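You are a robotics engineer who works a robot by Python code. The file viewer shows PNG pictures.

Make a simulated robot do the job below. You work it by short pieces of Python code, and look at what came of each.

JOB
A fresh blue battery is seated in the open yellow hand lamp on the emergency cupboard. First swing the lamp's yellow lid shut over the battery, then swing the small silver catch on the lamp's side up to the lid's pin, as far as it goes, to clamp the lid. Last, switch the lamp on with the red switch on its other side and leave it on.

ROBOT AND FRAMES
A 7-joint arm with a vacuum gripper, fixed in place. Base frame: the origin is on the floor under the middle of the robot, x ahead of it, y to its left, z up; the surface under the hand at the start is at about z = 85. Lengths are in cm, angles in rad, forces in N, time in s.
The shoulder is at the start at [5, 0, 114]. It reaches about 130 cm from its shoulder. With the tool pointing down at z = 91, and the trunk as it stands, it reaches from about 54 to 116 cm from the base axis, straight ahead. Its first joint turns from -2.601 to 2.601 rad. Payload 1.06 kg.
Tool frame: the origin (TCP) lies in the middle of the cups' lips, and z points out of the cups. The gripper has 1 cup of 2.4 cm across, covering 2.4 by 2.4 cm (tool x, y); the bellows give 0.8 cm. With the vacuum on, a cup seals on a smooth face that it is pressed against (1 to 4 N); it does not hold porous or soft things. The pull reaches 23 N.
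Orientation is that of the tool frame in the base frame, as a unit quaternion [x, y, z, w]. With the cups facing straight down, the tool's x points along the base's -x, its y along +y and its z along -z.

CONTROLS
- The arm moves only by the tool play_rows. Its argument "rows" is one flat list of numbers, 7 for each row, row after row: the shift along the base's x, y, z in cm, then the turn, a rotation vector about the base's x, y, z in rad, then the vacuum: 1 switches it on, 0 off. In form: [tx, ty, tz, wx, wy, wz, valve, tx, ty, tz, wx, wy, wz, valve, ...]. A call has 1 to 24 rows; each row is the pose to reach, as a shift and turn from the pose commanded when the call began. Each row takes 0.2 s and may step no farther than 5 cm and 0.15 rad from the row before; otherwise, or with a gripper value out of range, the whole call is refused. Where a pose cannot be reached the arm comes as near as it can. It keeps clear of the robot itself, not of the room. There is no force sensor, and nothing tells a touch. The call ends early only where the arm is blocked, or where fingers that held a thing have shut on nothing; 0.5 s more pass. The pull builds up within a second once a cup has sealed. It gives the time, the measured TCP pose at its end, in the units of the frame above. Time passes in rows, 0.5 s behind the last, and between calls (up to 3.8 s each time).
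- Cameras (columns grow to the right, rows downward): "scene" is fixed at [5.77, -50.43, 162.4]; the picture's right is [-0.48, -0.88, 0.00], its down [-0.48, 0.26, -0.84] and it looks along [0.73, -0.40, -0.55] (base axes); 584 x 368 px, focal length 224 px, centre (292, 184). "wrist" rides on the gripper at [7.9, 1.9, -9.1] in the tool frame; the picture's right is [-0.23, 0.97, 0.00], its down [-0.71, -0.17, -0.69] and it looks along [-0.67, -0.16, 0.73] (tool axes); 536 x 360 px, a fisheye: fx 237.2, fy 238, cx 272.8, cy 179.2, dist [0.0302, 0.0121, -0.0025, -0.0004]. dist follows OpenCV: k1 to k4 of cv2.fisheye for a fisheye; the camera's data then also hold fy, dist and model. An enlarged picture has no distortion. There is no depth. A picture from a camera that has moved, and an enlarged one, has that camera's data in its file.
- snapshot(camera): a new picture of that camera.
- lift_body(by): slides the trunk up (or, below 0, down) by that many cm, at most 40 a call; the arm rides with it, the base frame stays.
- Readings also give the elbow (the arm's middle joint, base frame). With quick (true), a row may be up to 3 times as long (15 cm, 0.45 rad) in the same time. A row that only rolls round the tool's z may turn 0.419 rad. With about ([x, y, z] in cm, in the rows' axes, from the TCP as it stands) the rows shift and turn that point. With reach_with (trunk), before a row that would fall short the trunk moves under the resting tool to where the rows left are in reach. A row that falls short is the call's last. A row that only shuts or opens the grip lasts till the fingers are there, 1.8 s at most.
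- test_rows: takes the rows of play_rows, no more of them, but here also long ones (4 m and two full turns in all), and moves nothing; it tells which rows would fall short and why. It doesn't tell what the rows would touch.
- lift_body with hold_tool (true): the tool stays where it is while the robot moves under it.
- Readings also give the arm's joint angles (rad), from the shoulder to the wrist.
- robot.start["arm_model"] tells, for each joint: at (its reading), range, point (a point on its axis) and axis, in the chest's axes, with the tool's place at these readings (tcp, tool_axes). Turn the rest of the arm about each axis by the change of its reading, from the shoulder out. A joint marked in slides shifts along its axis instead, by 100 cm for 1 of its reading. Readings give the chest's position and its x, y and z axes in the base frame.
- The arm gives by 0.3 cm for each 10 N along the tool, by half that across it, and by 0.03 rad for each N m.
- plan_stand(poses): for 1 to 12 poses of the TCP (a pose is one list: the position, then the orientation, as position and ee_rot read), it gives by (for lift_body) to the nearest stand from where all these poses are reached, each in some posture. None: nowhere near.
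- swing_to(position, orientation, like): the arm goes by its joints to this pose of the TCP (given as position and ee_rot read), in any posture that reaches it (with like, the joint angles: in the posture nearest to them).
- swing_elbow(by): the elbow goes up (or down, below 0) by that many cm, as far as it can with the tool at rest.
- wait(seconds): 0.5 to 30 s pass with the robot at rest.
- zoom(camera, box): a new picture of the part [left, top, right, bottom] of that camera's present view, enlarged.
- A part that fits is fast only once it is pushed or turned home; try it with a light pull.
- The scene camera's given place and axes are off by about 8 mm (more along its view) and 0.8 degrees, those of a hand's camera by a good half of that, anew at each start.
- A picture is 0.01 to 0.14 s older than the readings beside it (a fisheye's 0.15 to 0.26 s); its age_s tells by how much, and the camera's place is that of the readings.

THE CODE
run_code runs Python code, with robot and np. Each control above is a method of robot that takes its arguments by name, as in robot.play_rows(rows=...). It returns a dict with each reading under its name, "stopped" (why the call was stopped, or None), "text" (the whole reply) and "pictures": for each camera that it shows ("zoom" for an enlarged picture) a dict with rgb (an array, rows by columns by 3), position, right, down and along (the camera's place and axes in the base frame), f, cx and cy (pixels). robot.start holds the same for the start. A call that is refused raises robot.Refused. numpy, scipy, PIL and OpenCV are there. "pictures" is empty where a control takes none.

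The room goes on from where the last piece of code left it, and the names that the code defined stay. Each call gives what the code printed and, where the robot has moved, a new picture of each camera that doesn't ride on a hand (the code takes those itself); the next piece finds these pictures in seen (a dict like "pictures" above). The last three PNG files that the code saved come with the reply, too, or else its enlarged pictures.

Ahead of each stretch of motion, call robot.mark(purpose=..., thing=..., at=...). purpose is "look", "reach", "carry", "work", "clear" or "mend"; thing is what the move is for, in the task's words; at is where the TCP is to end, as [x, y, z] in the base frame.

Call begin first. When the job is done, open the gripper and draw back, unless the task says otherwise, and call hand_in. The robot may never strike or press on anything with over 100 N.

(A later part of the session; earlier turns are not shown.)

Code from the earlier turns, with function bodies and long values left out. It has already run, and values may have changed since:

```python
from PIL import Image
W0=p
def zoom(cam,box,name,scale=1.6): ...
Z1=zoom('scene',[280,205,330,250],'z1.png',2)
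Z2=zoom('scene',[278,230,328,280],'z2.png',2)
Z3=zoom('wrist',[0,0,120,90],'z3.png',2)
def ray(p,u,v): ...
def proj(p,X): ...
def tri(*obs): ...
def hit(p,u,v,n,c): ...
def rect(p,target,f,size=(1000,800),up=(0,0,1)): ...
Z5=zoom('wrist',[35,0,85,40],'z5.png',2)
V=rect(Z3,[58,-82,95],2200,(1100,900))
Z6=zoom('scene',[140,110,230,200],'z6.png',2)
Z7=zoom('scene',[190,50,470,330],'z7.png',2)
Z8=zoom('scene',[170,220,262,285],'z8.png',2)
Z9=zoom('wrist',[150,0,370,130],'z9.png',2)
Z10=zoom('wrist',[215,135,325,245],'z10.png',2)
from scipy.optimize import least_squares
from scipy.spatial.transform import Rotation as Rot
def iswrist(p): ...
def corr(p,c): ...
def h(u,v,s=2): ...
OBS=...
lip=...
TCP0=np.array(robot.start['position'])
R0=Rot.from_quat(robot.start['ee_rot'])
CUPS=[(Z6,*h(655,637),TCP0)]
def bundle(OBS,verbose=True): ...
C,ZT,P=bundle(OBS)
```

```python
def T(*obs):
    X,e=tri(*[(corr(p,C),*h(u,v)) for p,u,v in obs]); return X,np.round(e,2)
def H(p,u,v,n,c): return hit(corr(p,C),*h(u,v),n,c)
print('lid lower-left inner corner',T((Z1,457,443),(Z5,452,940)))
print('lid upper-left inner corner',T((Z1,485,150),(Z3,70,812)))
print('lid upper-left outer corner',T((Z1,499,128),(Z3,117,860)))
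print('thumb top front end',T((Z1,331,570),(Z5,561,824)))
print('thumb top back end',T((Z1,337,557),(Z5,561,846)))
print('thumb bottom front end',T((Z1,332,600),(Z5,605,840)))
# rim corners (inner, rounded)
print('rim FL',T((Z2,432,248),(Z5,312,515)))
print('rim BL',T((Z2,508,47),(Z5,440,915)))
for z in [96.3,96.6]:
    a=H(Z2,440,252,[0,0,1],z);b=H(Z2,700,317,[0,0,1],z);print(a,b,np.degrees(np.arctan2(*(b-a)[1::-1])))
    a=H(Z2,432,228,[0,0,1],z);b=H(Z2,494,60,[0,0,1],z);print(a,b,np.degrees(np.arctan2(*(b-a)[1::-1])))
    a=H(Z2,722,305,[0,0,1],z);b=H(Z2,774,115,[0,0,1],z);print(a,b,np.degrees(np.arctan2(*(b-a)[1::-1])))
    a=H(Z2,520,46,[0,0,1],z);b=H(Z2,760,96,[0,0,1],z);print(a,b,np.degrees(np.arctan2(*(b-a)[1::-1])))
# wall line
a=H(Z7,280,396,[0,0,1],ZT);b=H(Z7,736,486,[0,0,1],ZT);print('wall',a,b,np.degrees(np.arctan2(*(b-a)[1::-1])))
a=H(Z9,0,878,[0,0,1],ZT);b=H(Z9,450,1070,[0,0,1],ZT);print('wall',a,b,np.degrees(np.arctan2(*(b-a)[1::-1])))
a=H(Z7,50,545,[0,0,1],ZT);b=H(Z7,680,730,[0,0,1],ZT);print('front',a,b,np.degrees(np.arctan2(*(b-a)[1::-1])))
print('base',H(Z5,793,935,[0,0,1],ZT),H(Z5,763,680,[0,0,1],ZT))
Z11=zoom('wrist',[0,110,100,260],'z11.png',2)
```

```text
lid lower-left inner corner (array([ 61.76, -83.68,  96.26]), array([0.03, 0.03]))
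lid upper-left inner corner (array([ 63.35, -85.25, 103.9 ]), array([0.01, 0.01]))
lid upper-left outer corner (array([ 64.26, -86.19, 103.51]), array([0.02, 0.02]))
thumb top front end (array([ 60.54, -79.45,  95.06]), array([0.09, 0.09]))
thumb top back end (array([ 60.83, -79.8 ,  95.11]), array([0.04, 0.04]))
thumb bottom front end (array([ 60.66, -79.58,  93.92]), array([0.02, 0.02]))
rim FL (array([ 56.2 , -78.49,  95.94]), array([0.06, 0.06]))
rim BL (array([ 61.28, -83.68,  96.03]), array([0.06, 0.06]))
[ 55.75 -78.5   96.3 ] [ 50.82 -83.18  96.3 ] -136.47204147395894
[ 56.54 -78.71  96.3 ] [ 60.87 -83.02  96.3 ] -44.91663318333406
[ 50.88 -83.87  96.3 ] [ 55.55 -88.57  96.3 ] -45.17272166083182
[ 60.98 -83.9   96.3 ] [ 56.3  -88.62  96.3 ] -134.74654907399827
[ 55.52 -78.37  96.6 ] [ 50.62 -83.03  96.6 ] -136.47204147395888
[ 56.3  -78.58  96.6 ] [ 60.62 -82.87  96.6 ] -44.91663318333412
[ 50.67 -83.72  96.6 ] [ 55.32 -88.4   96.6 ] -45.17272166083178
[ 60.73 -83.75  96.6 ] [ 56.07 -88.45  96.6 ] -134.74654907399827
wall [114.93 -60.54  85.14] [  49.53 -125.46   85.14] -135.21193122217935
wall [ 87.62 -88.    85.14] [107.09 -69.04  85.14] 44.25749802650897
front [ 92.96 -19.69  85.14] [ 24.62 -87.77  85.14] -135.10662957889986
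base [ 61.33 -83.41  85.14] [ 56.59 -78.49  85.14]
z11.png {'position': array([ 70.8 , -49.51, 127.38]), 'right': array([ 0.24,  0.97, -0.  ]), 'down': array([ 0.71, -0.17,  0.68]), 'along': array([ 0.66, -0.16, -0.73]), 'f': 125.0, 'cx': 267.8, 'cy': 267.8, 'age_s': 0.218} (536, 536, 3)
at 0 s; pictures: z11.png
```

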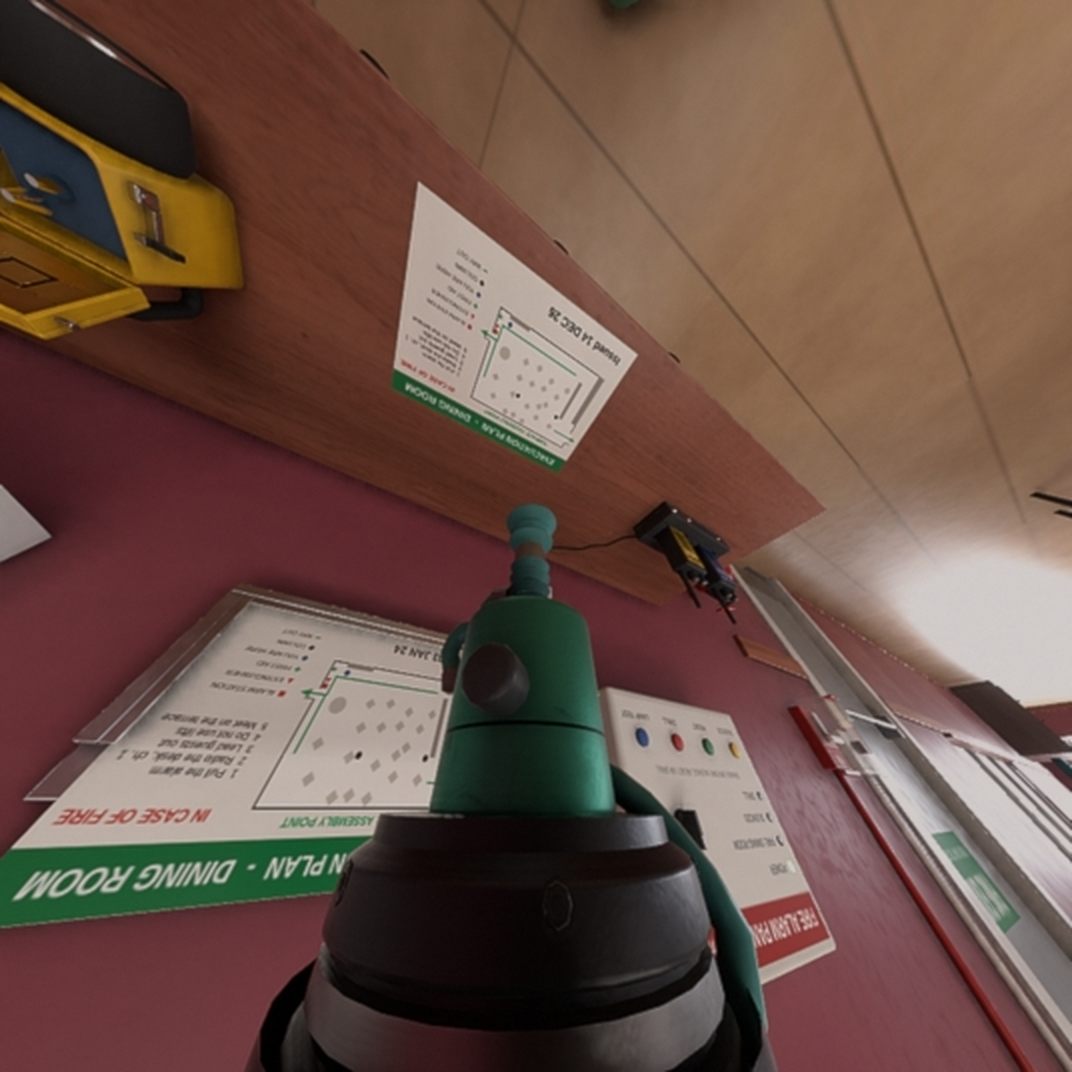

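```python
ang=np.radians(-45.1)
A=np.array([np.cos(ang),np.sin(ang),0]);S=np.array([-np.sin(ang),np.cos(ang),0]);U=np.array([0,0,1.])
O=np.array([56.1,-83.66,0]);ML=np.stack([A,S,U],1)
def L(X): return (np.asarray(X)-O)@ML
def B(x): return O+np.asarray(x,float)@ML.T
def HS(p,u,v,s): return L(H(p,u,v,S,O@S+s))
def HA(p,u,v,a): return L(H(p,u,v,A,O@A+a))
def HZ(p,u,v,z): return L(H(p,u,v,U,z))
X,e=T((Z7,519,381),(Z11,50,538));print('box corner',L(X),e); ab=L(X)[0]
for uv in [(535,44),(899,58),(771,425),(775,314)]: print(HA(Z7,*uv,ab))
print('wall',L([87.62,-88,85]))
for n in ['xpin','ct','kt','xpiv']: print(n,L(P[n]))
for n,X in dict(lidlow=[61.76,-83.68,96.26],lidup=[63.35,-85.25,103.9],lidupout=[64.26,-86.19,103.51],th1=[60.54,-79.45,95.06],th2=[60.83,-79.8,95.11],th3=[60.66,-79.58,93.92],FL=[56.2,-78.49,95.94],BL=[61.28,-83.68,96.03],sh=[5,0,114],tcp=TCP0,cam=Z1['position']).items(): print(n,L(X))
print('tab',HS(Z1,605,97,1.5),HS(Z1,723,117,-1.5),HS(Z1,599,148,1.5),HS(Z1,720,171,-1.5))
for s in [-4.3,-4.6,-4.9]:
  print('switch',s,[HS(Z2,*uv,s) for uv in [(790,252),(780,295),(757,364),(770,251),(742,360)]])
print('head', [HS(Z2,*uv,0) for uv in [(560,322),(520,448),(520,690)]])
print('handle', [HS(Z5,*uv,0) for uv in [(440,1030),(630,1000),(630,940)]])
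Z12=zoom('scene',[305,240,325,260],'z12.png',2)
Z13=zoom('scene',[282,232,300,252],'z13.png',2)
Z14=zoom('wrist',[48,0,72,22],'z14.png',2)
```

```text
box corner [ 19.63   5.16 108.51] [3.85 3.85]
[ 19.63   4.49 154.3 ]
[ 19.63 -34.84 154.12]
[ 19.63 -34.79 103.67]
[ 19.63 -30.63 122.41]
wall [25.32 19.26 85.  ]
xpin [  6.27   4.88 102.29]
ct [-0.   -0.   96.66]
kt [ 1.96 -1.99 96.66]
xpiv [-2.49  4.87 94.32]
lidlow [ 4.01  4.   96.26]
lidup [  6.24   4.01 103.9 ]
lidupout [  7.55   3.99 103.51]
th1 [ 0.15  6.12 95.06]
th2 [ 0.6   6.08 95.11]
th3 [ 0.33  6.11 93.92]
FL [-3.59  3.72 95.94]
BL [ 3.67  3.66 96.03]
sh [-95.33  22.86 114.  ]
tcp [ -6.93  38.65 118.4 ]
cam [-59.06 -12.19 162.4 ]
tab [  8.05   1.5  104.7 ] [  7.42  -1.5  105.31] [  7.62   1.5  103.45] [  7.54  -1.5  103.53]
switch -4.3 [array([ 5.67, -4.3 , 88.27]), array([ 4.27, -4.3 , 88.03]), array([ 0.62, -4.3 , 89.37]), array([ 1.28, -4.3 , 93.13]), array([-2.38, -4.3 , 93.03])]
switch -4.6 [array([ 3.2 , -4.6 , 91.08]), array([ 1.85, -4.6 , 90.85]), array([-1.66, -4.6 , 92.14]), array([-1.02, -4.6 , 95.76]), array([-4.54, -4.6 , 95.66])]
switch -4.9 [array([ 0.73, -4.9 , 93.89]), array([-0.57, -4.9 , 93.67]), array([-3.94, -4.9 , 94.9 ]), array([-3.33, -4.9 , 98.38]), array([-6.71, -4.9 , 98.29])]
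head [array([-4.8 ,  0.  , 95.82]), array([-8.7 , -0.  , 95.75]), array([-7.96,  0.  , 85.14])]
handle [array([ 8.7 ,  0.  , 93.32]), array([ 7.94,  0.  , 87.15]), array([ 6.1 ,  0.  , 86.64])]
z12.png {'position': array([  5.77, -50.43, 162.4 ]), 'right': array([-0.48, -0.88,  0.  ]), 'down': array([-0.48,  0.26, -0.84]), 'along': array([ 0.73, -0.4 , -0.55]), 'f': 3590.6, 'cx': -76.0, 'cy': -872.0, 'age_s': 0.052} (368, 584, 3)
z13.png {'position': array([  5.77, -50.43, 162.4 ]), 'right': array([-0.48, -0.88,  0.  ]), 'down': array([-0.48,  0.26, -0.84]), 'along': array([ 0.73, -0.4 , -0.55]), 'f': 3590.6, 'cx': 308.0, 'cy': -744.0, 'age_s': 0.052} (368, 584, 3)
z14.png {'position': array([ 70.8 , -49.51, 127.38]), 'right': array([ 0.24,  0.97, -0.  ]), 'down': array([ 0.71, -0.17,  0.68]), 'along': array([ 0.66, -0.16, -0.73]), 'f': 479.0, 'cx': 1027.0, 'cy': 1027.0, 'age_s': 0.218} (536, 536, 3)
at 0 s; pictures: z12.png, z13.png, z14.png
```

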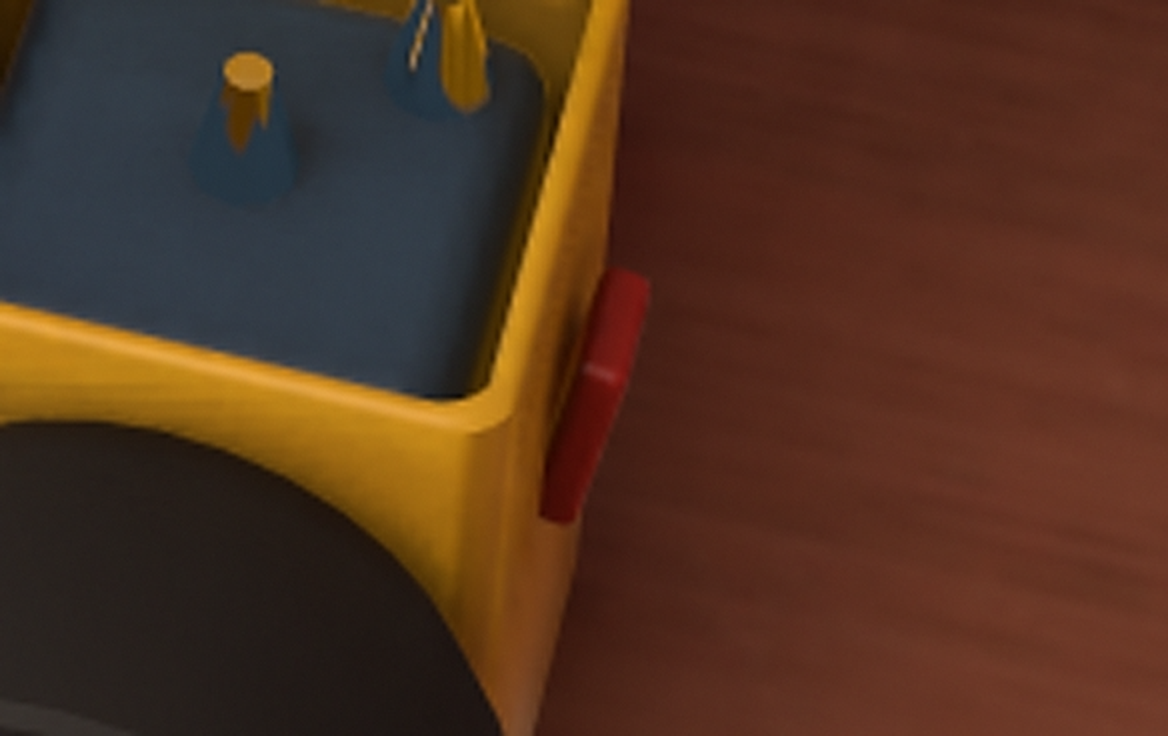

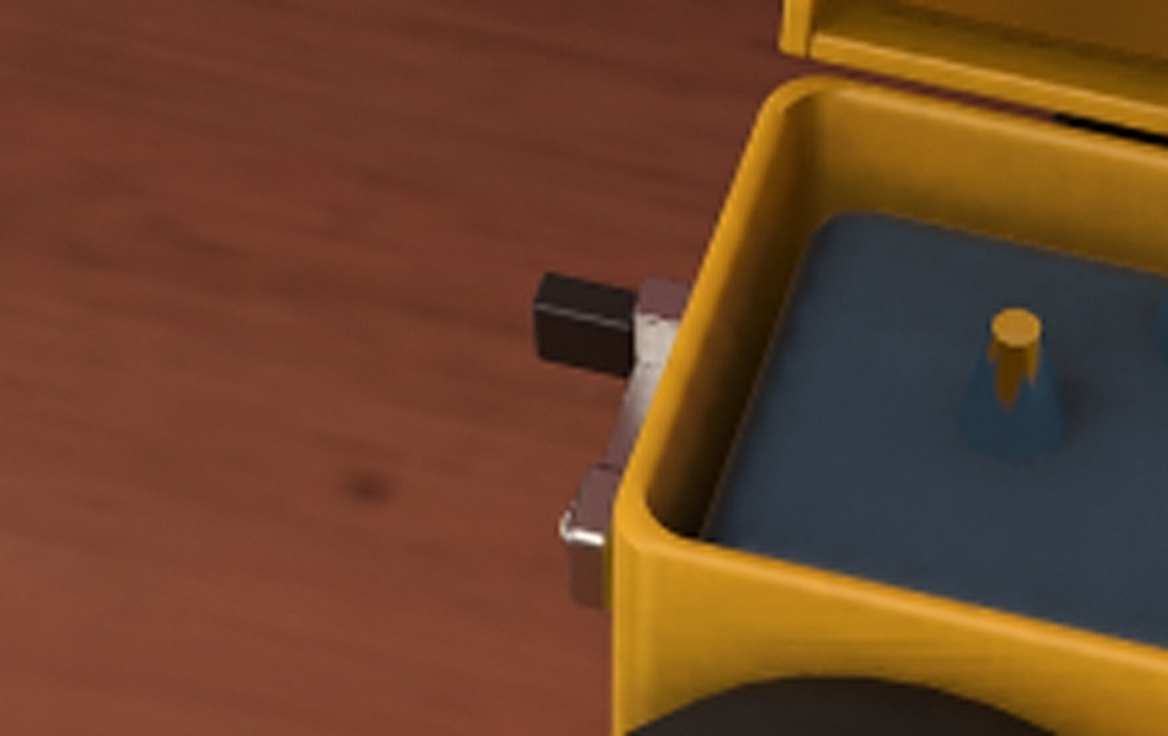

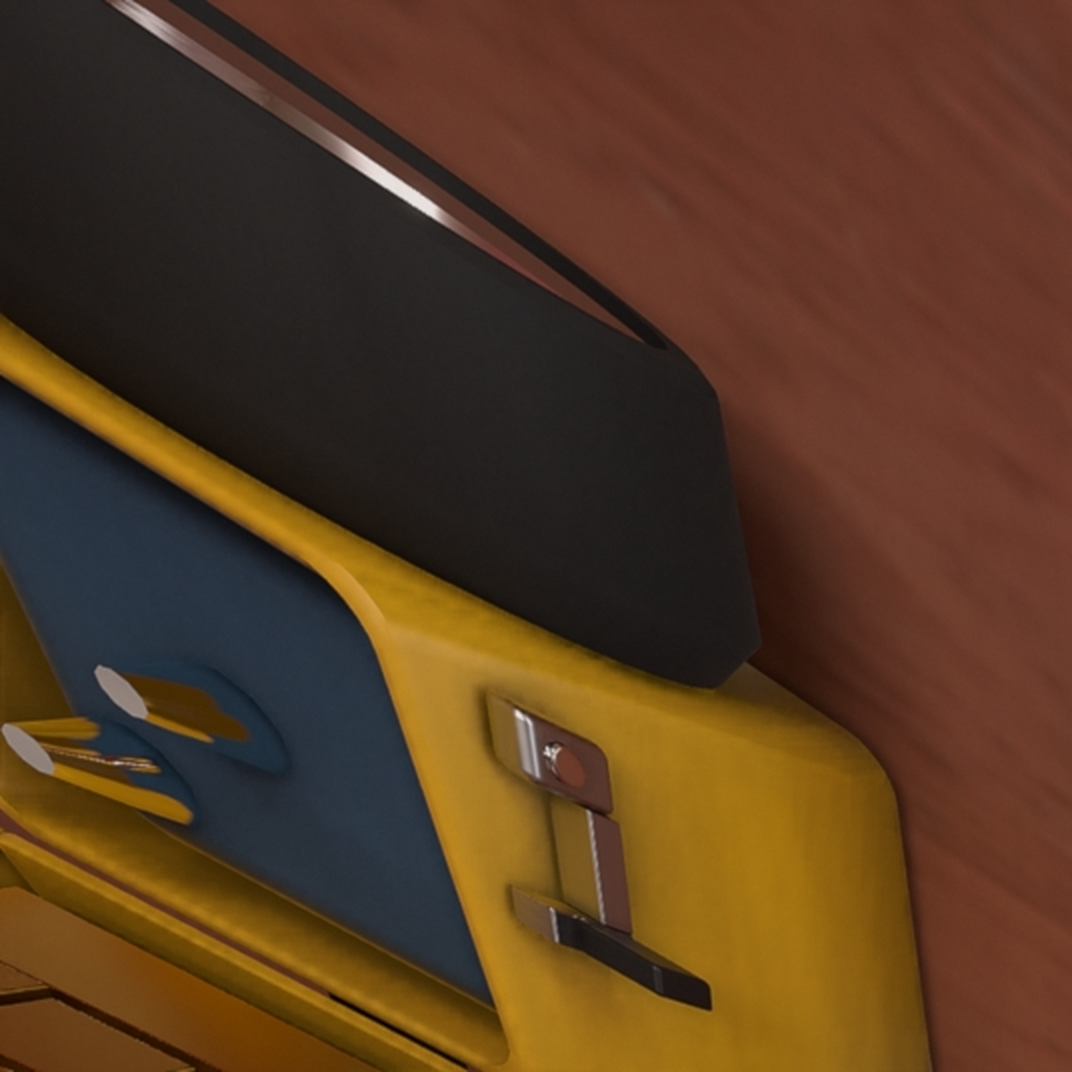

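```python
k=HA(Z11,50,538,25.3);print(k)
f=HZ(Z7,519,381,k[2]);print(f, HS(Z7,519,381,k[1]))
for uv in [(535,44),(899,58),(771,425),(775,314)]: print(HA(Z7,*uv,f[0]))
print('top back',HA(Z7,556,33,25.3),HA(Z7,868,42,25.3))
print('catch outer face')
for s in [4.7]:
  for n,uv in dict(hubTF=(528,712),hubTB=(540,785),hubBF=(608,757),hubBB=(613,815),piv=(566,765),armT0=(590,812),armT1=(603,918),armB0=(621,826),armB1=(632,935),hookTF=(552,908),hookTB=(556,942)).items(): print(n,HS(Z14,*uv,s))
for n,uv in dict(TF=(655,964),TB=(657,992),BF=(710,986),BB=(711,1009)).items(): print(n,HS(Z14,*uv,6.1))
print(T((Z13,535,305),(Z14,655,964)),L(T((Z13,535,305),(Z14,655,964))[0]))
print(L(T((Z13,546,272),(Z14,657,992))[0]),L(T((Z13,538,358),(Z14,710,986))[0]))
print('switch');
for s in [-4.0,-4.3,-4.6,-4.8,-5.0]:
  print(s,[HS(Z12,*uv,s) for uv in [(650,282),(622,378),(572,522),(585,366),(541,515)]])
# gripper profile from wrist picture
q=corr(Z11,C)
def prof(p,u,v):
    o,d=ray(corr(p,C),*h(u,v)); w=o-TCP0
    t=-(w[:2]@d[:2])/(d[:2]@d[:2]); X=w+t*d
    return round(float(np.hypot(*X[:2])),2),round(float(X[2]),2)
print([prof(Z10,*uv) for uv in [(302,312),(745,322),(326,475),(711,480),(382,570),(643,610),(341,710),(683,720),(331,805),(688,810),(692,915)]])
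print([prof(Z11,*uv) for uv in [(470,615),(588,620),(432,805),(614,805),(347,862),(690,862),(325,930),(728,930),(250,1065)]])
```

```text
[ 25.3    3.15 110.  ]
[ 11.31   2.95 110.  ] [ 12.21   3.15 109.33]
[ 11.31   2.73 155.12]
[ 11.31 -32.44 154.96]
[ 11.31 -32.4  109.84]
[ 11.31 -28.68 126.6 ]
top back [ 25.3    3.02 155.07] [ 25.3  -32.82 155.06]
catch outer face
hubTF [-3.11  4.7  94.65]
hubTB [-2.01  4.7  94.82]
hubBF [-2.76  4.7  93.29]
hubBB [-1.81  4.7  93.49]
piv [-2.44  4.7  94.19]
armT0 [-1.76  4.7  93.96]
armT1 [ 0.04  4.7  94.29]
armB0 [-1.65  4.7  93.38]
armB1 [ 0.26  4.7  93.76]
hookTF [ 0.01  4.7  95.29]
hookTB [ 0.6   4.7  95.41]
TF [ 0.07  6.1  95.  ]
TB [ 0.58  6.1  95.12]
BF [ 0.34  6.1  93.87]
BB [ 0.78  6.1  93.98]
(array([ 60.49, -79.43,  95.05]), array([0.05, 0.05])) [ 0.1   6.1  95.05]
[ 0.6   6.1  95.14] [ 0.34  6.12 93.9 ]
switch
-4.0 [array([ 8.49, -4.  , 84.94]), array([ 6.38, -4.  , 85.38]), array([ 2.56, -4.  , 86.93]), array([ 2.53, -4.  , 89.94]), array([-0.36, -4.  , 90.49])]
-4.3 [array([ 6.01, -4.3 , 87.76]), array([ 3.97, -4.3 , 88.19]), array([ 0.3 , -4.3 , 89.68]), array([ 0.27, -4.3 , 92.59]), array([-2.52, -4.3 , 93.11])]
-4.6 [array([ 3.53, -4.6 , 90.59]), array([ 1.57, -4.6 , 91.  ]), array([-1.97, -4.6 , 92.44]), array([-2.  , -4.6 , 95.23]), array([-4.68, -4.6 , 95.74])]
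-4.8 [array([ 1.88, -4.8 , 92.48]), array([-0.04, -4.8 , 92.88]), array([-3.48, -4.8 , 94.28]), array([-3.51, -4.8 , 97.  ]), array([-6.12, -4.8 , 97.49])]
-5.0 [array([ 0.22, -5.  , 94.37]), array([-1.64, -5.  , 94.75]), array([-4.99, -5.  , 96.11]), array([-5.02, -5.  , 98.76]), array([-7.55, -5.  , 99.24])]
[(1.19, 0.16), (1.2, 0.16), (0.97, 1.33), (0.96, 1.3), (0.65, 1.91), (0.6, 2.12), (0.78, 2.79), (0.76, 2.81), (0.79, 3.32), (0.76, 3.31), (0.76, 3.85)]
[(1.96, 5.1), (1.93, 5.2), (1.92, 9.23), (1.85, 9.23), (3.08, 9.85), (2.98, 9.87), (3.07, 10.45), (3.24, 10.45), (3.37, 11.23)]
at 0 s; pictures: none, as the robot has not moved
```

```python
CMD={'p':np.array([78.56,-51.47,118.35]),'R':Rot.from_quat([0,1,0,0])}
RD=Rot.from_quat([0,1,0,0])
def ori(tilt,roll=0,yaw=0):
    # tilt>0: the cup points toward -s (hand on the catch side)
    return Rot.from_rotvec(U*np.radians(yaw))*Rot.from_rotvec(-A*np.radians(tilt))*Rot.from_rotvec(U*np.radians(roll))*RD
print(ori(75).apply([0,0,1])@ML, ori(75).apply([7.9,1.9,-9.1])@ML)
def mkrows(poses,valve=0):
    rows=[]
    for p,R in poses:
        rows+=list(map(float,p-CMD['p']))+list(map(float,(R*CMD['R'].inv()).as_rotvec()))+[valve]
    return rows
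def steps(poses):
    ps=[(CMD['p'],CMD['R'])]+list(poses)
    return np.round([np.linalg.norm(b[0]-a[0]) for a,b in zip(ps,ps[1:])],2),np.round([(b[1]*a[1].inv()).magnitude() for a,b in zip(ps,ps[1:])],3)
LOG=[]
def play(poses,valve=0):
    r=robot.play_rows(rows=mkrows(poses,valve))
    print(r['text'])
    if r['stopped'] is None: CMD['p'],CMD['R']=poses[-1]
    print('cmd L',L(poses[-1][0]),'meas L',L(r['position']),'rot err',(Rot.from_quat(r['ee_rot'])*poses[-1][1].inv()).as_rotvec()@ML*1000,'mrad')
    LOG.append((poses[-1],r))
    return r
def ease(n,k=0.25):
    t=np.arange(1,n+1)/n; v=1/(1-k)
    return np.where(t<k,v*t*t/(2*k),np.where(t>1-k,1-v*(1-t)**2/(2*k),v*(t-k/2)))
TH=72
p0=L(CMD['p']);p1=np.array([9.3,8.5,103.2])
path=[(B(p0+(p1-p0)*e),ori(TH*e)) for e in ease(13)]
print(steps(path))
keys=[(B(p1),ori(TH)),(B([9.3,1.5,101.6]),ori(TH)),(B([3,1.5,103]),ori(TH)),(B([-2,1.5,98.6]),ori(TH)),(B([0,8.5,99]),ori(TH)),(B([0.8,5.4,92.3]),ori(TH)),(B([-0.5,5.4,97.1]),ori(TH)),(B([-1,0,105]),ori(0,-30)),(B([0,-6,94]),ori(-65,-60))]
print(robot.test_rows(rows=mkrows(keys))['text'])
print(ori(-65,-60).apply([7.9,1.9,-9.1])@ML)
```

```text
[-0.   -0.97 -0.26] [-6.92  7.69  6.47]
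(array([0.59, 1.77, 2.95, 3.8 , 3.84, 3.84, 3.84, 3.84, 3.84, 3.8 , 2.95,
       1.77, 0.59]), array([0.02, 0.06, 0.1 , 0.13, 0.13, 0.13, 0.13, 0.13, 0.13, 0.13, 0.1 ,
       0.06, 0.02]))
would fall short: row 9 (row 9: the arm would meet the robot's body; short by 6.0 cm and 0.593 rad; no clear posture reaches the last pose from here; it does with the tool turned by [-0.122, -0.035, -0.227] rad about the base axes; with reach_with the robot looks for a place from which the rows are in reach)
[-7.15 -6.61  7.35]
at 0 s; pictures: scene
```

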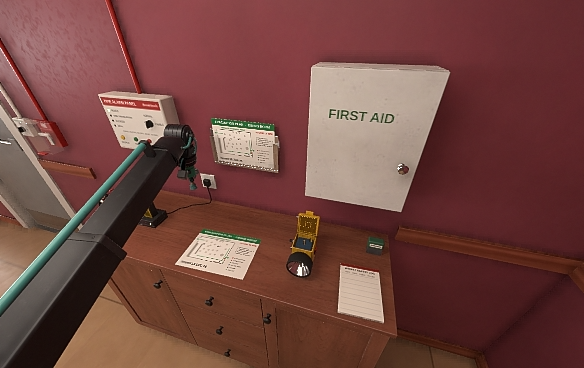

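```python
for tilt,roll,yaw in [(-65,0,0),(-55,0,0),(-45,0,0),(-65,0,-15),(-65,-30,-20),(-55,-60,0),(-45,-60,0),(-65,-100,0),(-75,-110,0),(-75,-110,-10),(-80,-120,-5),(-65,-60,-20)]:
    ks=keys[:-2]+[(B([-1,0,105]),ori(0,roll/2,yaw/2)),(B([0,-7,95]),ori(tilt,roll,yaw)),(B([0,-4.5,94]),ori(tilt,roll,yaw))]
    print(tilt,roll,yaw,robot.test_rows(rows=mkrows(ks))['text'][:200])
```

```text
-65 0 0 every row is in reach
-55 0 0 every row is in reach
-45 0 0 every row is in reach
-65 0 -15 every row is in reach
-65 -30 -20 every row is in reach
-55 -60 0 would fall short: row 9, 10 (row 9: the arm would meet the robot's body; short by 4.9 cm and 0.436 rad; another posture of the arm reaches the last pose; with reach_with the robot looks for a place fr
-45 -60 0 every row is in reach
-65 -100 0 would fall short: row 9, 10 (row 9: the arm would meet the robot's body; short by 7.8 cm and 0.908 rad; another posture of the arm reaches the last pose; with reach_with the robot looks for a place fr
-75 -110 0 would fall short: row 9 (row 9: the arm would meet the robot's body; short by 8.8 cm and 1.169 rad; another posture of the arm reaches the last pose; with reach_with the robot looks for a place from w
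-75 -110 -10 every row is in reach
-80 -120 -5 every row is in reach
-65 -60 -20 every row is in reach
at 0 s; pictures: scene
```

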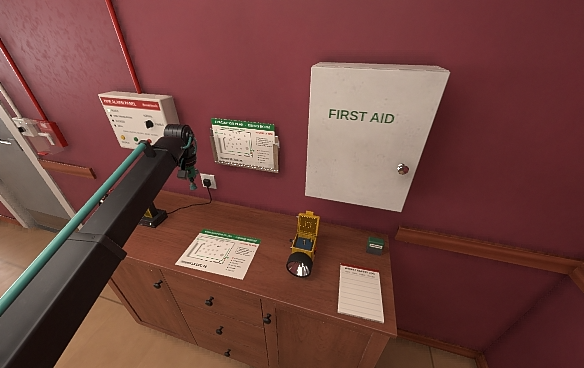

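```python
robot.mark(purpose='reach',thing="the lamp's yellow lid",at=list(map(float,B([9.3,1.5,101.6]))))
r=play(path)
W1=robot.snapshot(camera='wrist')['pictures']['wrist']
Image.fromarray(W1['rgb']).resize((1072,720),Image.LANCZOS).save('w1.png')
def wz(W,x,half,name):
    u,v=proj(corr(W,C),B(x)); 
    box=[max(0,u-half),max(0,v-half),min(536,u+half),min(360,v+half)]
    p=robot.zoom(camera='wrist',box=[int(round(b)) for b in box])['pictures']['zoom']
    Image.fromarray(p['rgb']).resize((p['rgb'].shape[1]*2,p['rgb'].shape[0]*2),Image.LANCZOS).save(name)
    return p
Z20=wz(W1,[-1,4.5,94.5],40,'z20.png')
Z21=wz(W1,[6,3,100.5],75,'z21.png')
```

```text
time: 3.1
position: [68.67, -84.41, 103.06]
ee_rot: [0.0, 0.809, -0.415, -0.416]
joint angles: [0.749, 1.524, 0.272, 0.297, -1.255, -1.592, -0.73]
elbow: [74.55, -64.73, 109.42]
joints allow a turn about the tool's z of: [3.665, -2.269]
trunk travel left (down, up): [-63.5, 7.5]
chest position: [-0.02, -0.02, 113.93]
chest axes: [[1.0, 0.0, 0.0001], [0.0, 1.0, 0.0001], [-0.0001, -0.0001, 1.0]]
cmd L [  9.3   8.5 103.2] meas L [  9.4    8.37 103.06] rot err [ 0.27 -0.52  0.37] mrad
at 3 s; pictures: scene, w1.png, z20.png, z21.png
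```

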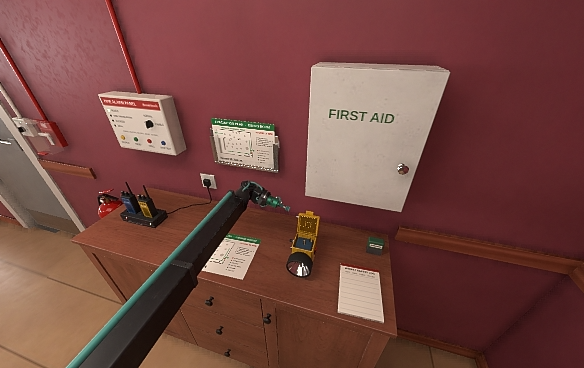

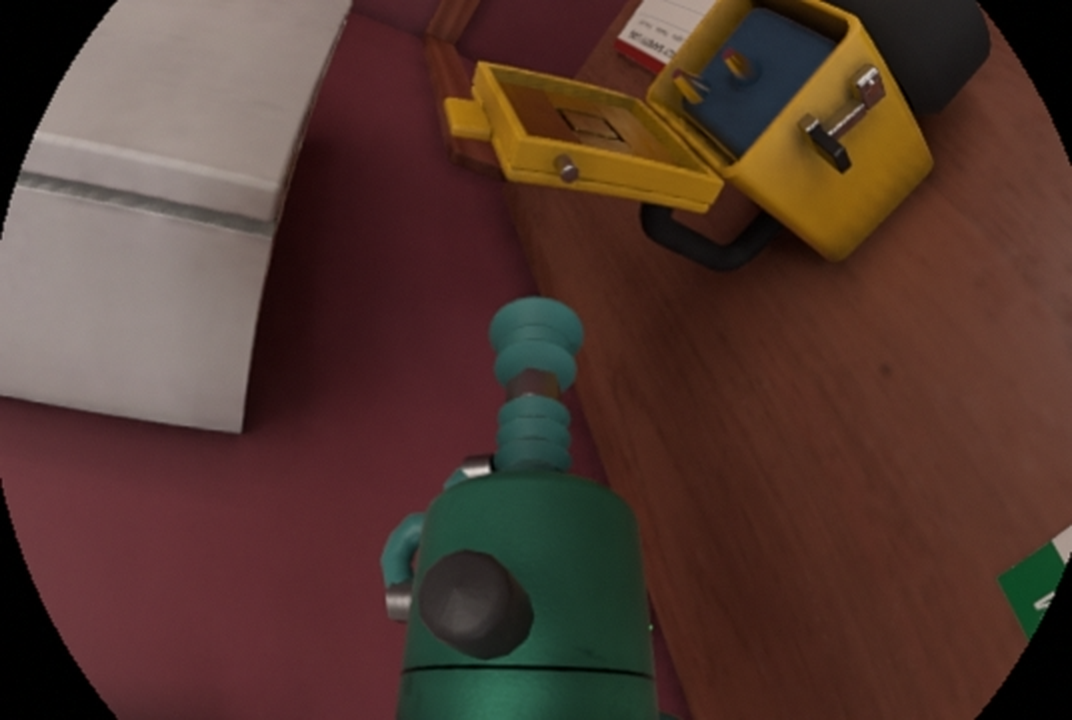

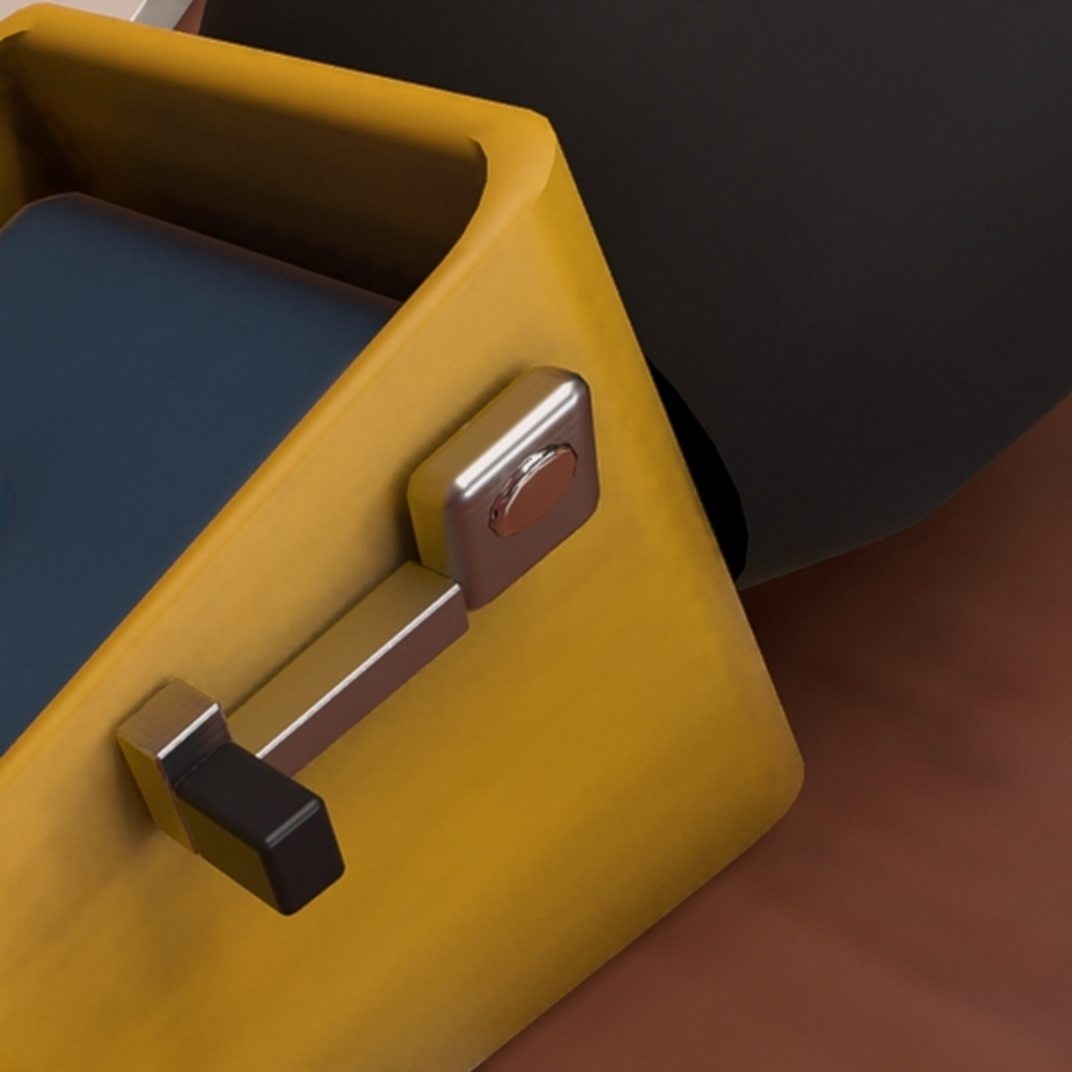

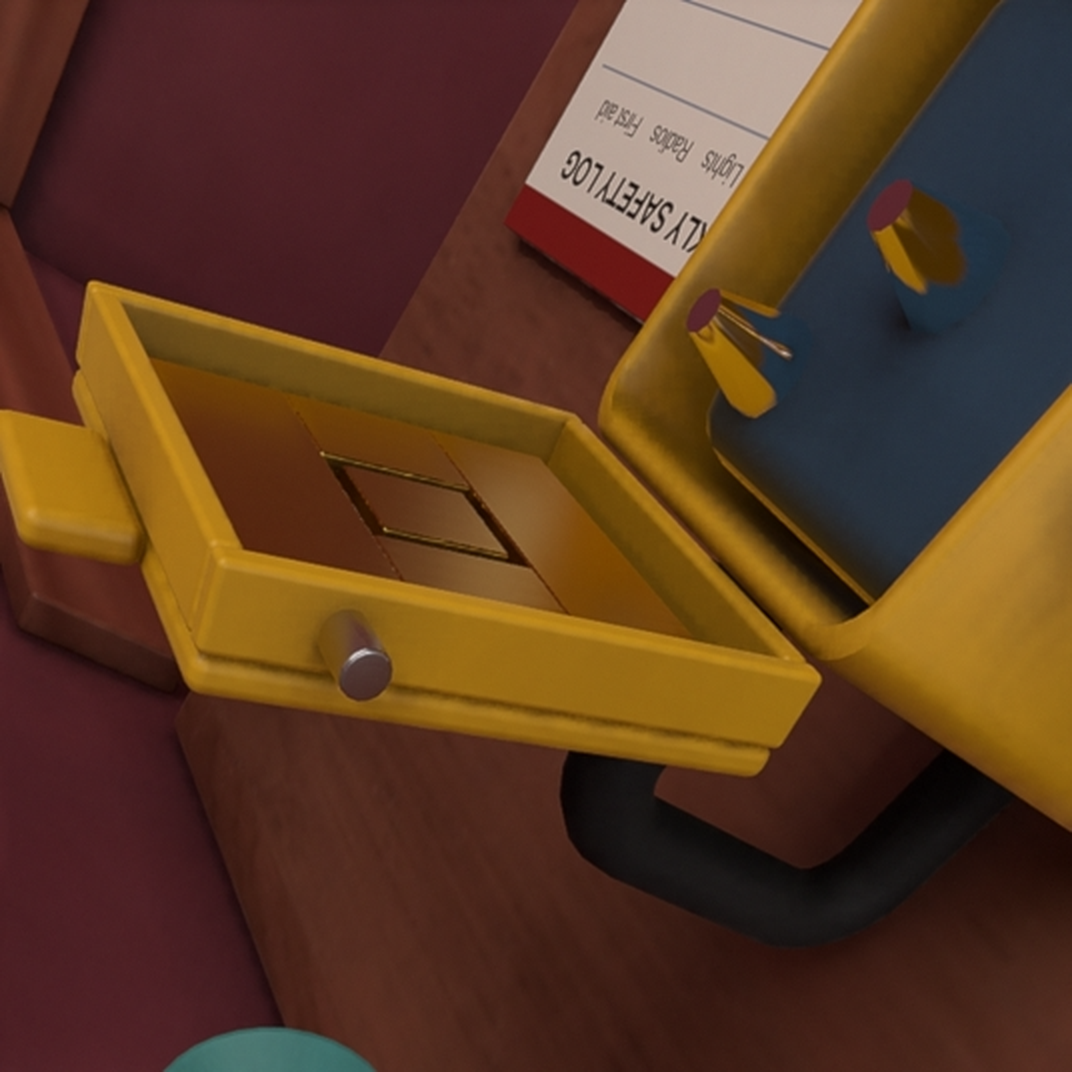

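```python
Z22=zoom('scene',[262,185,312,225],'z22.png',2)
print(proj(corr(Z22,C),r['position'])*2, proj(corr(Z22,C),CMD['p'])*2)
print('cam pos vs cmd',L(W1['position']),L(CMD['p']+CMD['R'].apply([7.9,1.9,-9.1])), CMD['R'].inv().apply(W1['position']-np.array(r['position'])), R0.inv().apply(W0['position']-TCP0))
OBS['xpin'].append((Z21,*h(366,674)))
OBS['ct'].append((Z21,*h(890,206)))
OBS['kt'].append((Z21,*h(704,310)))
OBS['xpiv']=[(Z14,*h(567,765)),(Z20,*h(537,493))]
OBS['thTF']=[(Z13,*h(535,305)),(Z14,*h(655,964)),(Z20,*h(321,798))]
OBS['thTB']=[(Z13,*h(546,272)),(Z14,*h(657,992)),(Z20,*h(268,843))]
OBS['thBF']=[(Z13,*h(538,358)),(Z14,*h(710,986)),(Z20,*h(346,873))]
OBS['thBB']=[(Z14,*h(711,1009)),(Z20,*h(289,917))]
OBS['lidlow']=[(Z1,*h(457,443)),(Z5,*h(452,940)),(Z21,*h(820,675))]
OBS['lidup']=[(Z1,*h(485,150)),(Z3,*h(66,806)),(Z21,*h(218,553))]
OBS['lidupout']=[(Z1,*h(499,128)),(Z3,*h(117,860)),(Z21,*h(191,692))]
OBS['lidlowout']=[(Z5,*h(490,1003)),(Z21,*h(757,777))]
OBS['lidupR']=[(Z1,*h(820,210)),(Z21,*h(90,282))]
OBS['pknot'].append((W1,*h(885,370)))
OBS['box']=[(Z7,*h(519,381)),(W1,*h(279,186))]
OBS['boxw']=[(Z11,*h(50,538)),(W1,*h(242,433))]
C,ZT,P=bundle(OBS)
for n in P: print(n,L(P[n]))
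```

```text
z22.png {'position': array([  5.77, -50.43, 162.4 ]), 'right': array([-0.48, -0.88,  0.  ]), 'down': array([-0.48,  0.26, -0.84]), 'along': array([ 0.73, -0.4 , -0.55]), 'f': 2064.6, 'cx': 338.0, 'cy': -9.2, 'age_s': 0.092} (368, 584, 3)
[649.23 439.46] [642.49 436.43]
cam pos vs cmd [  2.44  15.71 109.92] [  2.38  15.84 110.06] [ 7.93  1.93 -9.1 ] [ 7.78  1.98 -8.98]
cost 21.498814350400473 203
[ 0.45  0.37 -1.14] [ 0.09  0.07 -0.27] [ 0.22  0.34 -0.38] [ 0.1  -0.22 -0.38] 84.97514584893165 0.17121717574373393
pA [ 94.8  -51.04  84.98] [0.12 0.11 0.18] [0.08 0.08]
pB [ 74.89 -73.2   84.98] [0.07 0.14 0.17] [0. 0.]
pC [ 79.24 -37.07  84.97] [0.09 0.09 0.18] [0.01 0.01]
pd1 [ 84.76 -49.65  84.98] [0.1  0.09 0.18] [0.01 0.01]
pd2 [ 80.32 -54.78  84.97] [0.08 0.09 0.18] [0.01 0.01]
pd3 [ 72.05 -53.45  84.97] [0.07 0.08 0.18] [0.01 0.01]
pd4 [ 67.58 -55.58  84.97] [0.07 0.08 0.17] [0. 0.]
pknot [ 66.61 -80.86  84.98] [0.05 0.15 0.17] [0.06 0.03 0.04]
xpin [ 63.66 -85.25 102.46] [0.05 0.14 0.09] [0.07 0.04 0.04]
ct [ 55.67 -84.26  96.73] [0.08 0.13 0.11] [0.01 0.02 0.01]
kt [ 55.65 -87.11  96.74] [0.08 0.14 0.1 ] [0.   0.01 0.01]
xpiv [ 57.38 -79.    94.39] [0.08 0.12 0.14] [0. 0.]
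thTF [ 60.11 -79.97  95.06] [0.06 0.12 0.12] [0.02 0.02 0.  ]
thTB [ 60.47 -80.31  95.17] [0.06 0.12 0.12] [0.01 0.01 0.02]
thBF [ 60.29 -80.11  93.94] [0.06 0.12 0.12] [0.01 0.03 0.02]
thBB [ 60.62 -80.51  93.98] [0.08 0.13 0.16] [0. 0.]
lidlow [ 61.44 -84.34  96.25] [0.06 0.14 0.12] [0.02 0.03 0.03]
lidup [ 62.94 -85.78 104.15] [0.05 0.13 0.08] [0.01 0.05 0.06]
lidupout [ 63.97 -86.82 103.68] [0.05 0.14 0.08] [0.05 0.02 0.03]
lidlowout [ 62.51 -85.3   95.93] [0.09 0.2  0.2 ] [0.02 0.02]
lidupR [ 57.19 -91.65 104.11] [0.08 0.15 0.07] [0.03 0.03]
box [ 65.44 -89.96 110.33] [0.05 0.15 0.05] [0.11 0.11]
boxw [  76.21 -100.88  110.08] [0.06 0.2  0.05] [0.01 0.01]
pA [ 4.21 50.44 84.98]
pB [ 5.86 20.7  84.98]
pC [-16.67  49.28  84.97]
pd1 [-3.86 44.3  84.98]
pd2 [-3.36 37.54 84.97]
pd3 [-10.14  32.62  84.97]
pd4 [-11.79  27.95  84.97]
pknot [ 5.44  9.43 84.98]
xpin [  6.47   4.23 102.46]
ct [ 0.12 -0.73 96.73]
kt [ 2.13 -2.75 96.74]
xpiv [-2.4   4.19 94.39]
thTF [ 0.22  5.44 95.06]
thTB [ 0.71  5.46 95.17]
thBF [ 0.44  5.48 93.94]
thBB [ 0.95  5.42 93.98]
lidlow [ 4.25  3.3  96.25]
lidup [  6.32   3.35 104.15]
lidupout [  7.79   3.34 103.68]
lidlowout [ 5.68  3.39 95.93]
lidupR [  6.43  -4.87 104.11]
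box [ 11.05   2.16 110.33]
boxw [ 26.4    2.09 110.08]
at 3 s; pictures: z22.png
```

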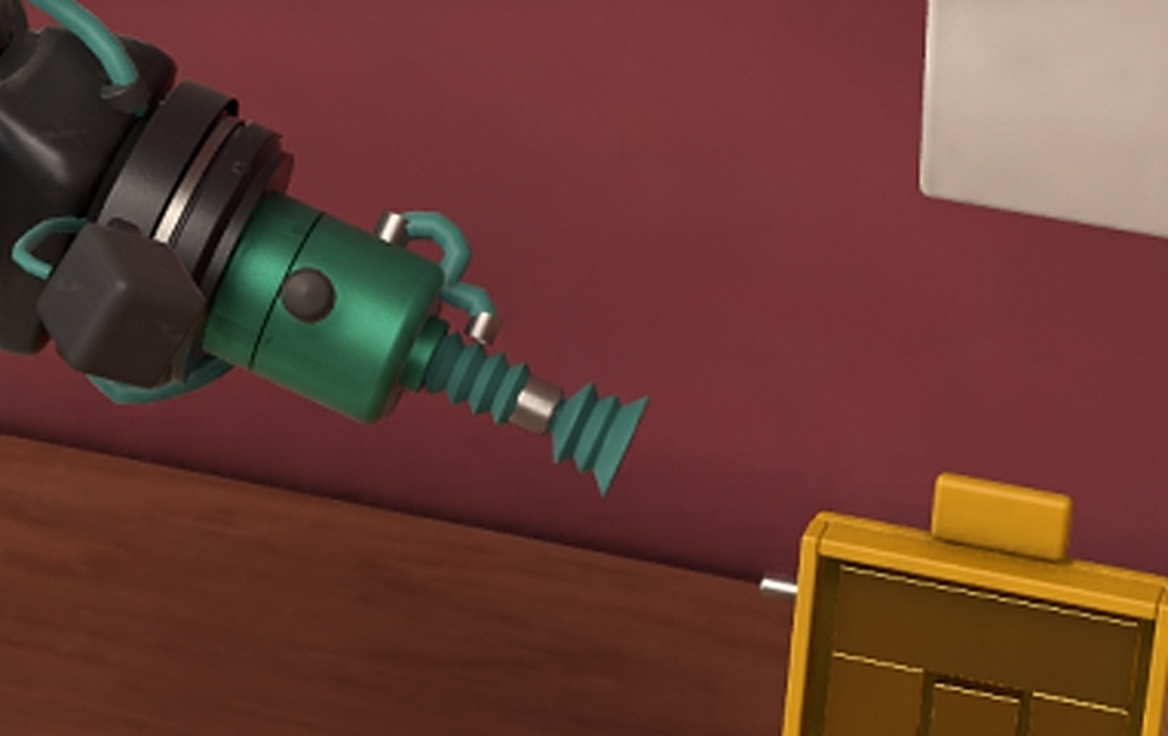

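```python
MT=np.array([7.93,1.93,-9.1])
Rm=Rot.from_quat(r['ee_rot']).inv().as_matrix()@np.stack([W1['right'],W1['down'],W1['along']],1)
print(Rm, R0.inv().as_matrix()@np.stack([W0['right'],W0['down'],W0['along']],1))
def key(p): return tuple(np.round(p['position'],2))
def tcp_of(p):
    Rt=np.stack([p['right'],p['down'],p['along']],1)@Rm.T
    return np.array(p['position'])-Rt@MT,Rt
DN={}
def corr(p,c,dn=None):
    dn=DN if dn is None else dn
    w=iswrist(p)
    c=c[6:12] if w else c[0:6]
    R=np.stack([p['right'],p['down'],p['along']],1)
    R2=R@Rot.from_rotvec(c[3:6]).as_matrix()
    q=dict(p);q['position']=np.array(p['position'])+R@c[0:3]
    if w and key(p) in dn:
        d=dn[key(p)];q['position']=q['position']+d[:3];R2=Rot.from_rotvec(d[3:]).as_matrix()@R2
    q['right'],q['down'],q['along']=R2.T
    return q
CUPS=[(Z6,*h(655,637),W0),(Z22,*h(626,447),W1)]
CMDS={key(W0):np.array([78.56,-51.47,118.35]),key(W1):CMD['p'].copy()}
def bundle(OBS):
    global DN,OFF
    names=list(OBS);ks=list(CMDS);nk=len(ks);b=16+6*nk
    x0=np.concatenate([np.zeros(12),[85.],np.zeros(3+6*nk)]+[tri(*OBS[n])[0] for n in names])
    def res(x):
        c=x[:12];r=[c/np.array([.5,.5,.8,.009,.009,.009,.3,.3,.4,.005,.005,.005]),[(x[12]-85)/0.4],x[13:16]/0.06]
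        dn={k:x[16+6*i:22+6*i] for i,k in enumerate(ks)}
        cache={}
        def cc(p):
            if id(p) not in cache: cache[id(p)]=corr(p,c,dn)
            return cache[id(p)]
        for k in ks:
            r.append(dn[k]/np.array([.08,.08,.08,.0015,.0015,.0015]))
            r.append((tcp_of(PIC[k])[0]+dn[k][:3]-CMDS[k]-x[13:16])/0.06)
        for i,n in enumerate(names):
            X=x[b+3*i:b+3+3*i]
            for p,u,v in OBS[n]:
                o,d=ray(cc(p),u,v);e=np.cross(d,X-o); r.append(e/((0.1 if n.startswith('box') else 0.02)+0.0005*np.linalg.norm(X-o)))
            if n[0]=='p': r.append([(X[2]-x[12])/0.05])
        q=corr(Z10,c,{});t,Rt=tcp_of(Z10)
        for u,v in lip:
            r.append([(np.linalg.norm(hit(q,u,v,Rt[:,2],t@Rt[:,2])-t)-1.2)/0.02])
        for p,u,v,W in CUPS:
            o,d=ray(cc(p),u,v); r.append(np.cross(d,tcp_of(W)[0]+dn[key(W)][:3]-o)/0.06)
        return np.concatenate(r)
    s=least_squares(res,x0); x=s.x
    sd=np.sqrt(np.diag(np.linalg.inv(s.jac.T@s.jac)))
    P={n:x[b+3*i:b+3+3*i] for i,n in enumerate(names)}
    DN={k:x[16+6*i:22+6*i] for i,k in enumerate(ks)};OFF=x[13:16]
    print('cost',s.cost,len(s.fun)); print(x[:3],np.degrees(x[3:6]),x[6:9],np.degrees(x[9:12]),x[12],'off',OFF@ML,[d[:3]@ML for d in DN.values()])
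    for i,n in enumerate(names): print(n,L(P[n]),sd[b+3*i:b+3+3*i],np.round(tri(*[(corr(p,x[:12]),u,v) for p,u,v in OBS[n]])[1],2))
    return x[:12],x[12],P
PIC={key(W0):W0,key(W1):W1}
C,ZT,P=bundle(OBS)
print(np.linalg.norm(P['pA']-P['pB']),np.linalg.norm(P['pA']-P['pC']))
```

```text
[[-0.23 -0.71 -0.67]
 [ 0.97 -0.17 -0.16]
 [-0.   -0.69  0.73]] [[-0.24 -0.71 -0.66]
 [ 0.97 -0.17 -0.16]
 [ 0.   -0.68  0.73]]
cost 33.81754238916598 227
[-0.03  0.33 -0.83] [ 0.08  0.26 -0.48] [ 0.22  0.36 -0.04] [ 0.29 -0.11 -0.44] 85.0174037596039 off [ 0.05 -0.   -0.04] [array([-0.02, -0.13,  0.04]), array([-0.05,  0.14,  0.05])]
pA [ 4.15 50.24 85.02] [0.17 0.1  0.14] [0.08 0.08]
pB [ 5.86 20.7  85.02] [0.09 0.1  0.13] [0.01 0.01]
pC [-16.59  49.09  85.01] [0.14 0.1  0.13] [0.02 0.02]
pd1 [-3.85 44.16 85.02] [0.13 0.09 0.13] [0.01 0.01]
pd2 [-3.34 37.44 85.02] [0.12 0.08 0.13] [0.02 0.02]
pd3 [-10.07  32.54  85.01] [0.11 0.08 0.13] [0.02 0.02]
pd4 [-11.7   27.9   85.02] [0.1  0.08 0.13] [0.02 0.02]
pknot [ 5.47  9.45 85.03] [0.08 0.1  0.13] [0.06 0.01 0.06]
xpin [  6.51   4.4  102.44] [0.07 0.1  0.08] [0.05 0.04 0.02]
ct [ 0.23 -0.59 96.75] [0.08 0.09 0.1 ] [0.01 0.02 0.01]
kt [ 2.22 -2.59 96.75] [0.08 0.1  0.1 ] [0.01 0.02 0.02]
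xpiv [-2.28  4.24 94.36] [0.09 0.09 0.13] [0. 0.]
thTF [ 0.32  5.53 95.07] [0.07 0.08 0.1 ] [0.01 0.03 0.03]
thTB [ 0.81  5.55 95.19] [0.07 0.08 0.1 ] [0.01 0.   0.01]
thBF [ 0.54  5.56 93.97] [0.07 0.08 0.1 ] [0.03 0.02 0.02]
thBB [ 1.05  5.47 93.95] [0.09 0.1  0.14] [0.01 0.01]
lidlow [ 4.31  3.44 96.28] [0.07 0.09 0.1 ] [0.02 0.03 0.03]
lidup [  6.38   3.52 104.1 ] [0.07 0.1  0.08] [0.02 0.04 0.03]
lidupout [  7.83   3.51 103.64] [0.07 0.1  0.08] [0.01 0.02 0.01]
lidlowout [ 5.73  3.52 95.96] [0.1  0.17 0.19] [0.01 0.01]
lidupR [  6.5   -4.67 104.03] [0.09 0.11 0.09] [0.08 0.08]
box [ 11.12   2.35 110.23] [0.12 0.18 0.12] [0.2 0.2]
boxw [ 26.71   1.95 109.83] [0.15 0.49 0.14] [0.04 0.04]
29.588996337902206 20.76828592293659
at 3 s; pictures: none, as the robot has not moved
```

```python
O=P['ct'].copy();O[2]=0
HG=np.array([4.15,96.15])
def lidpt(phi,gap=0,rho=6.3,s=1.6):
    f=np.radians(phi);d=np.array([np.cos(f),np.sin(f)]);n=np.array([np.sin(f),-np.cos(f)])
    rr=np.hypot(1.2*n[0],1.2*np.sin(np.radians(TH))*n[1])
    q=HG+rho*d+(1.39+rr+gap)*n
    return np.array([q[0],s,q[1]])
p0=L(CMD['p']);p1=lidpt(70)
print(p0,p1,lidpt(180))
robot.mark(purpose='reach',thing="the lamp's yellow lid",at=list(map(float,B(p1))))
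play([(B(p0+(p1-p0)*e),ori(TH)) for e in ease(5,0.35)])
path=[(B(lidpt(70+(179.7-70)*e)),ori(TH)) for e in ease(16,0.3)]
print(steps(path))
robot.mark(purpose='work',thing="the lamp's yellow lid",at=list(map(float,path[-1][0])))
r=play(path)
W2=robot.snapshot(camera='wrist')['pictures']['wrist']
Image.fromarray(W2['rgb']).resize((1072,720),Image.LANCZOS).save('w2.png')
Z30=wz(W2,[-1,3.5,96.5],85,'z30.png')
Z31=zoom('scene',[275,215,330,265],'z31.png',2)
```

```text
[  9.07   9.09 103.2 ] [  8.73   1.6  101.19] [-2.15  1.6  98.68]
time: 4.5
position: [63.04, -89.31, 101.16]
ee_rot: [0.0, 0.81, -0.414, -0.416]
joint angles: [0.822, 1.504, 0.271, 0.295, -1.257, -1.518, -0.735]
elbow: [69.5, -68.83, 107.76]
joints allow a turn about the tool's z of: [3.665, -2.269]
trunk travel left (down, up): [-63.5, 7.5]
chest position: [-0.01, -0.02, 113.93]
chest axes: [[1.0, 0.0, 0.0], [0.0, 1.0, 0.0001], [0.0, -0.0001, 1.0]]
cmd L [  8.73   1.6  101.19] meas L [  8.67   1.51 101.16] rot err [ 2.59  0.63 -0.46] mrad
(array([0.12, 0.36, 0.6 , 0.85, 1.09, 1.17, 1.17, 1.17, 1.17, 1.17, 1.17,
       1.09, 0.85, 0.61, 0.36, 0.12]), array([0., 0., 0., 0., 0., 0., 0., 0., 0., 0., 0., 0., 0., 0., 0., 0.]))
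time: 8.0
position: [55.57, -81.54, 98.79]
ee_rot: [0.001, 0.81, -0.414, -0.415]
joint angles: [0.824, 1.473, 0.218, 0.241, -1.258, -1.504, -0.705]
elbow: [61.63, -61.22, 105.68]
joints allow a turn about the tool's z of: [3.665, -2.269]
trunk travel left (down, up): [-63.5, 7.5]
chest position: [-0.02, -0.01, 113.93]
chest axes: [[1.0, 0.0001, 0.0001], [-0.0001, 1.0, 0.0], [-0.0001, 0.0, 1.0]]
cmd L [-2.14  1.6  98.71] meas L [-2.11  1.71 98.79] rot err [ 3.73 -1.69 -1.25] mrad
z31.png {'position': array([  5.77, -50.43, 162.4 ]), 'right': array([-0.48, -0.88,  0.  ]), 'down': array([-0.48,  0.26, -0.84]), 'along': array([ 0.73, -0.4 , -0.55]), 'f': 1651.7, 'cx': 214.7, 'cy': -228.2, 'age_s': 0.078} (368, 584, 3)
at 8 s; pictures: scene, w2.png, z30.png, z31.png
```

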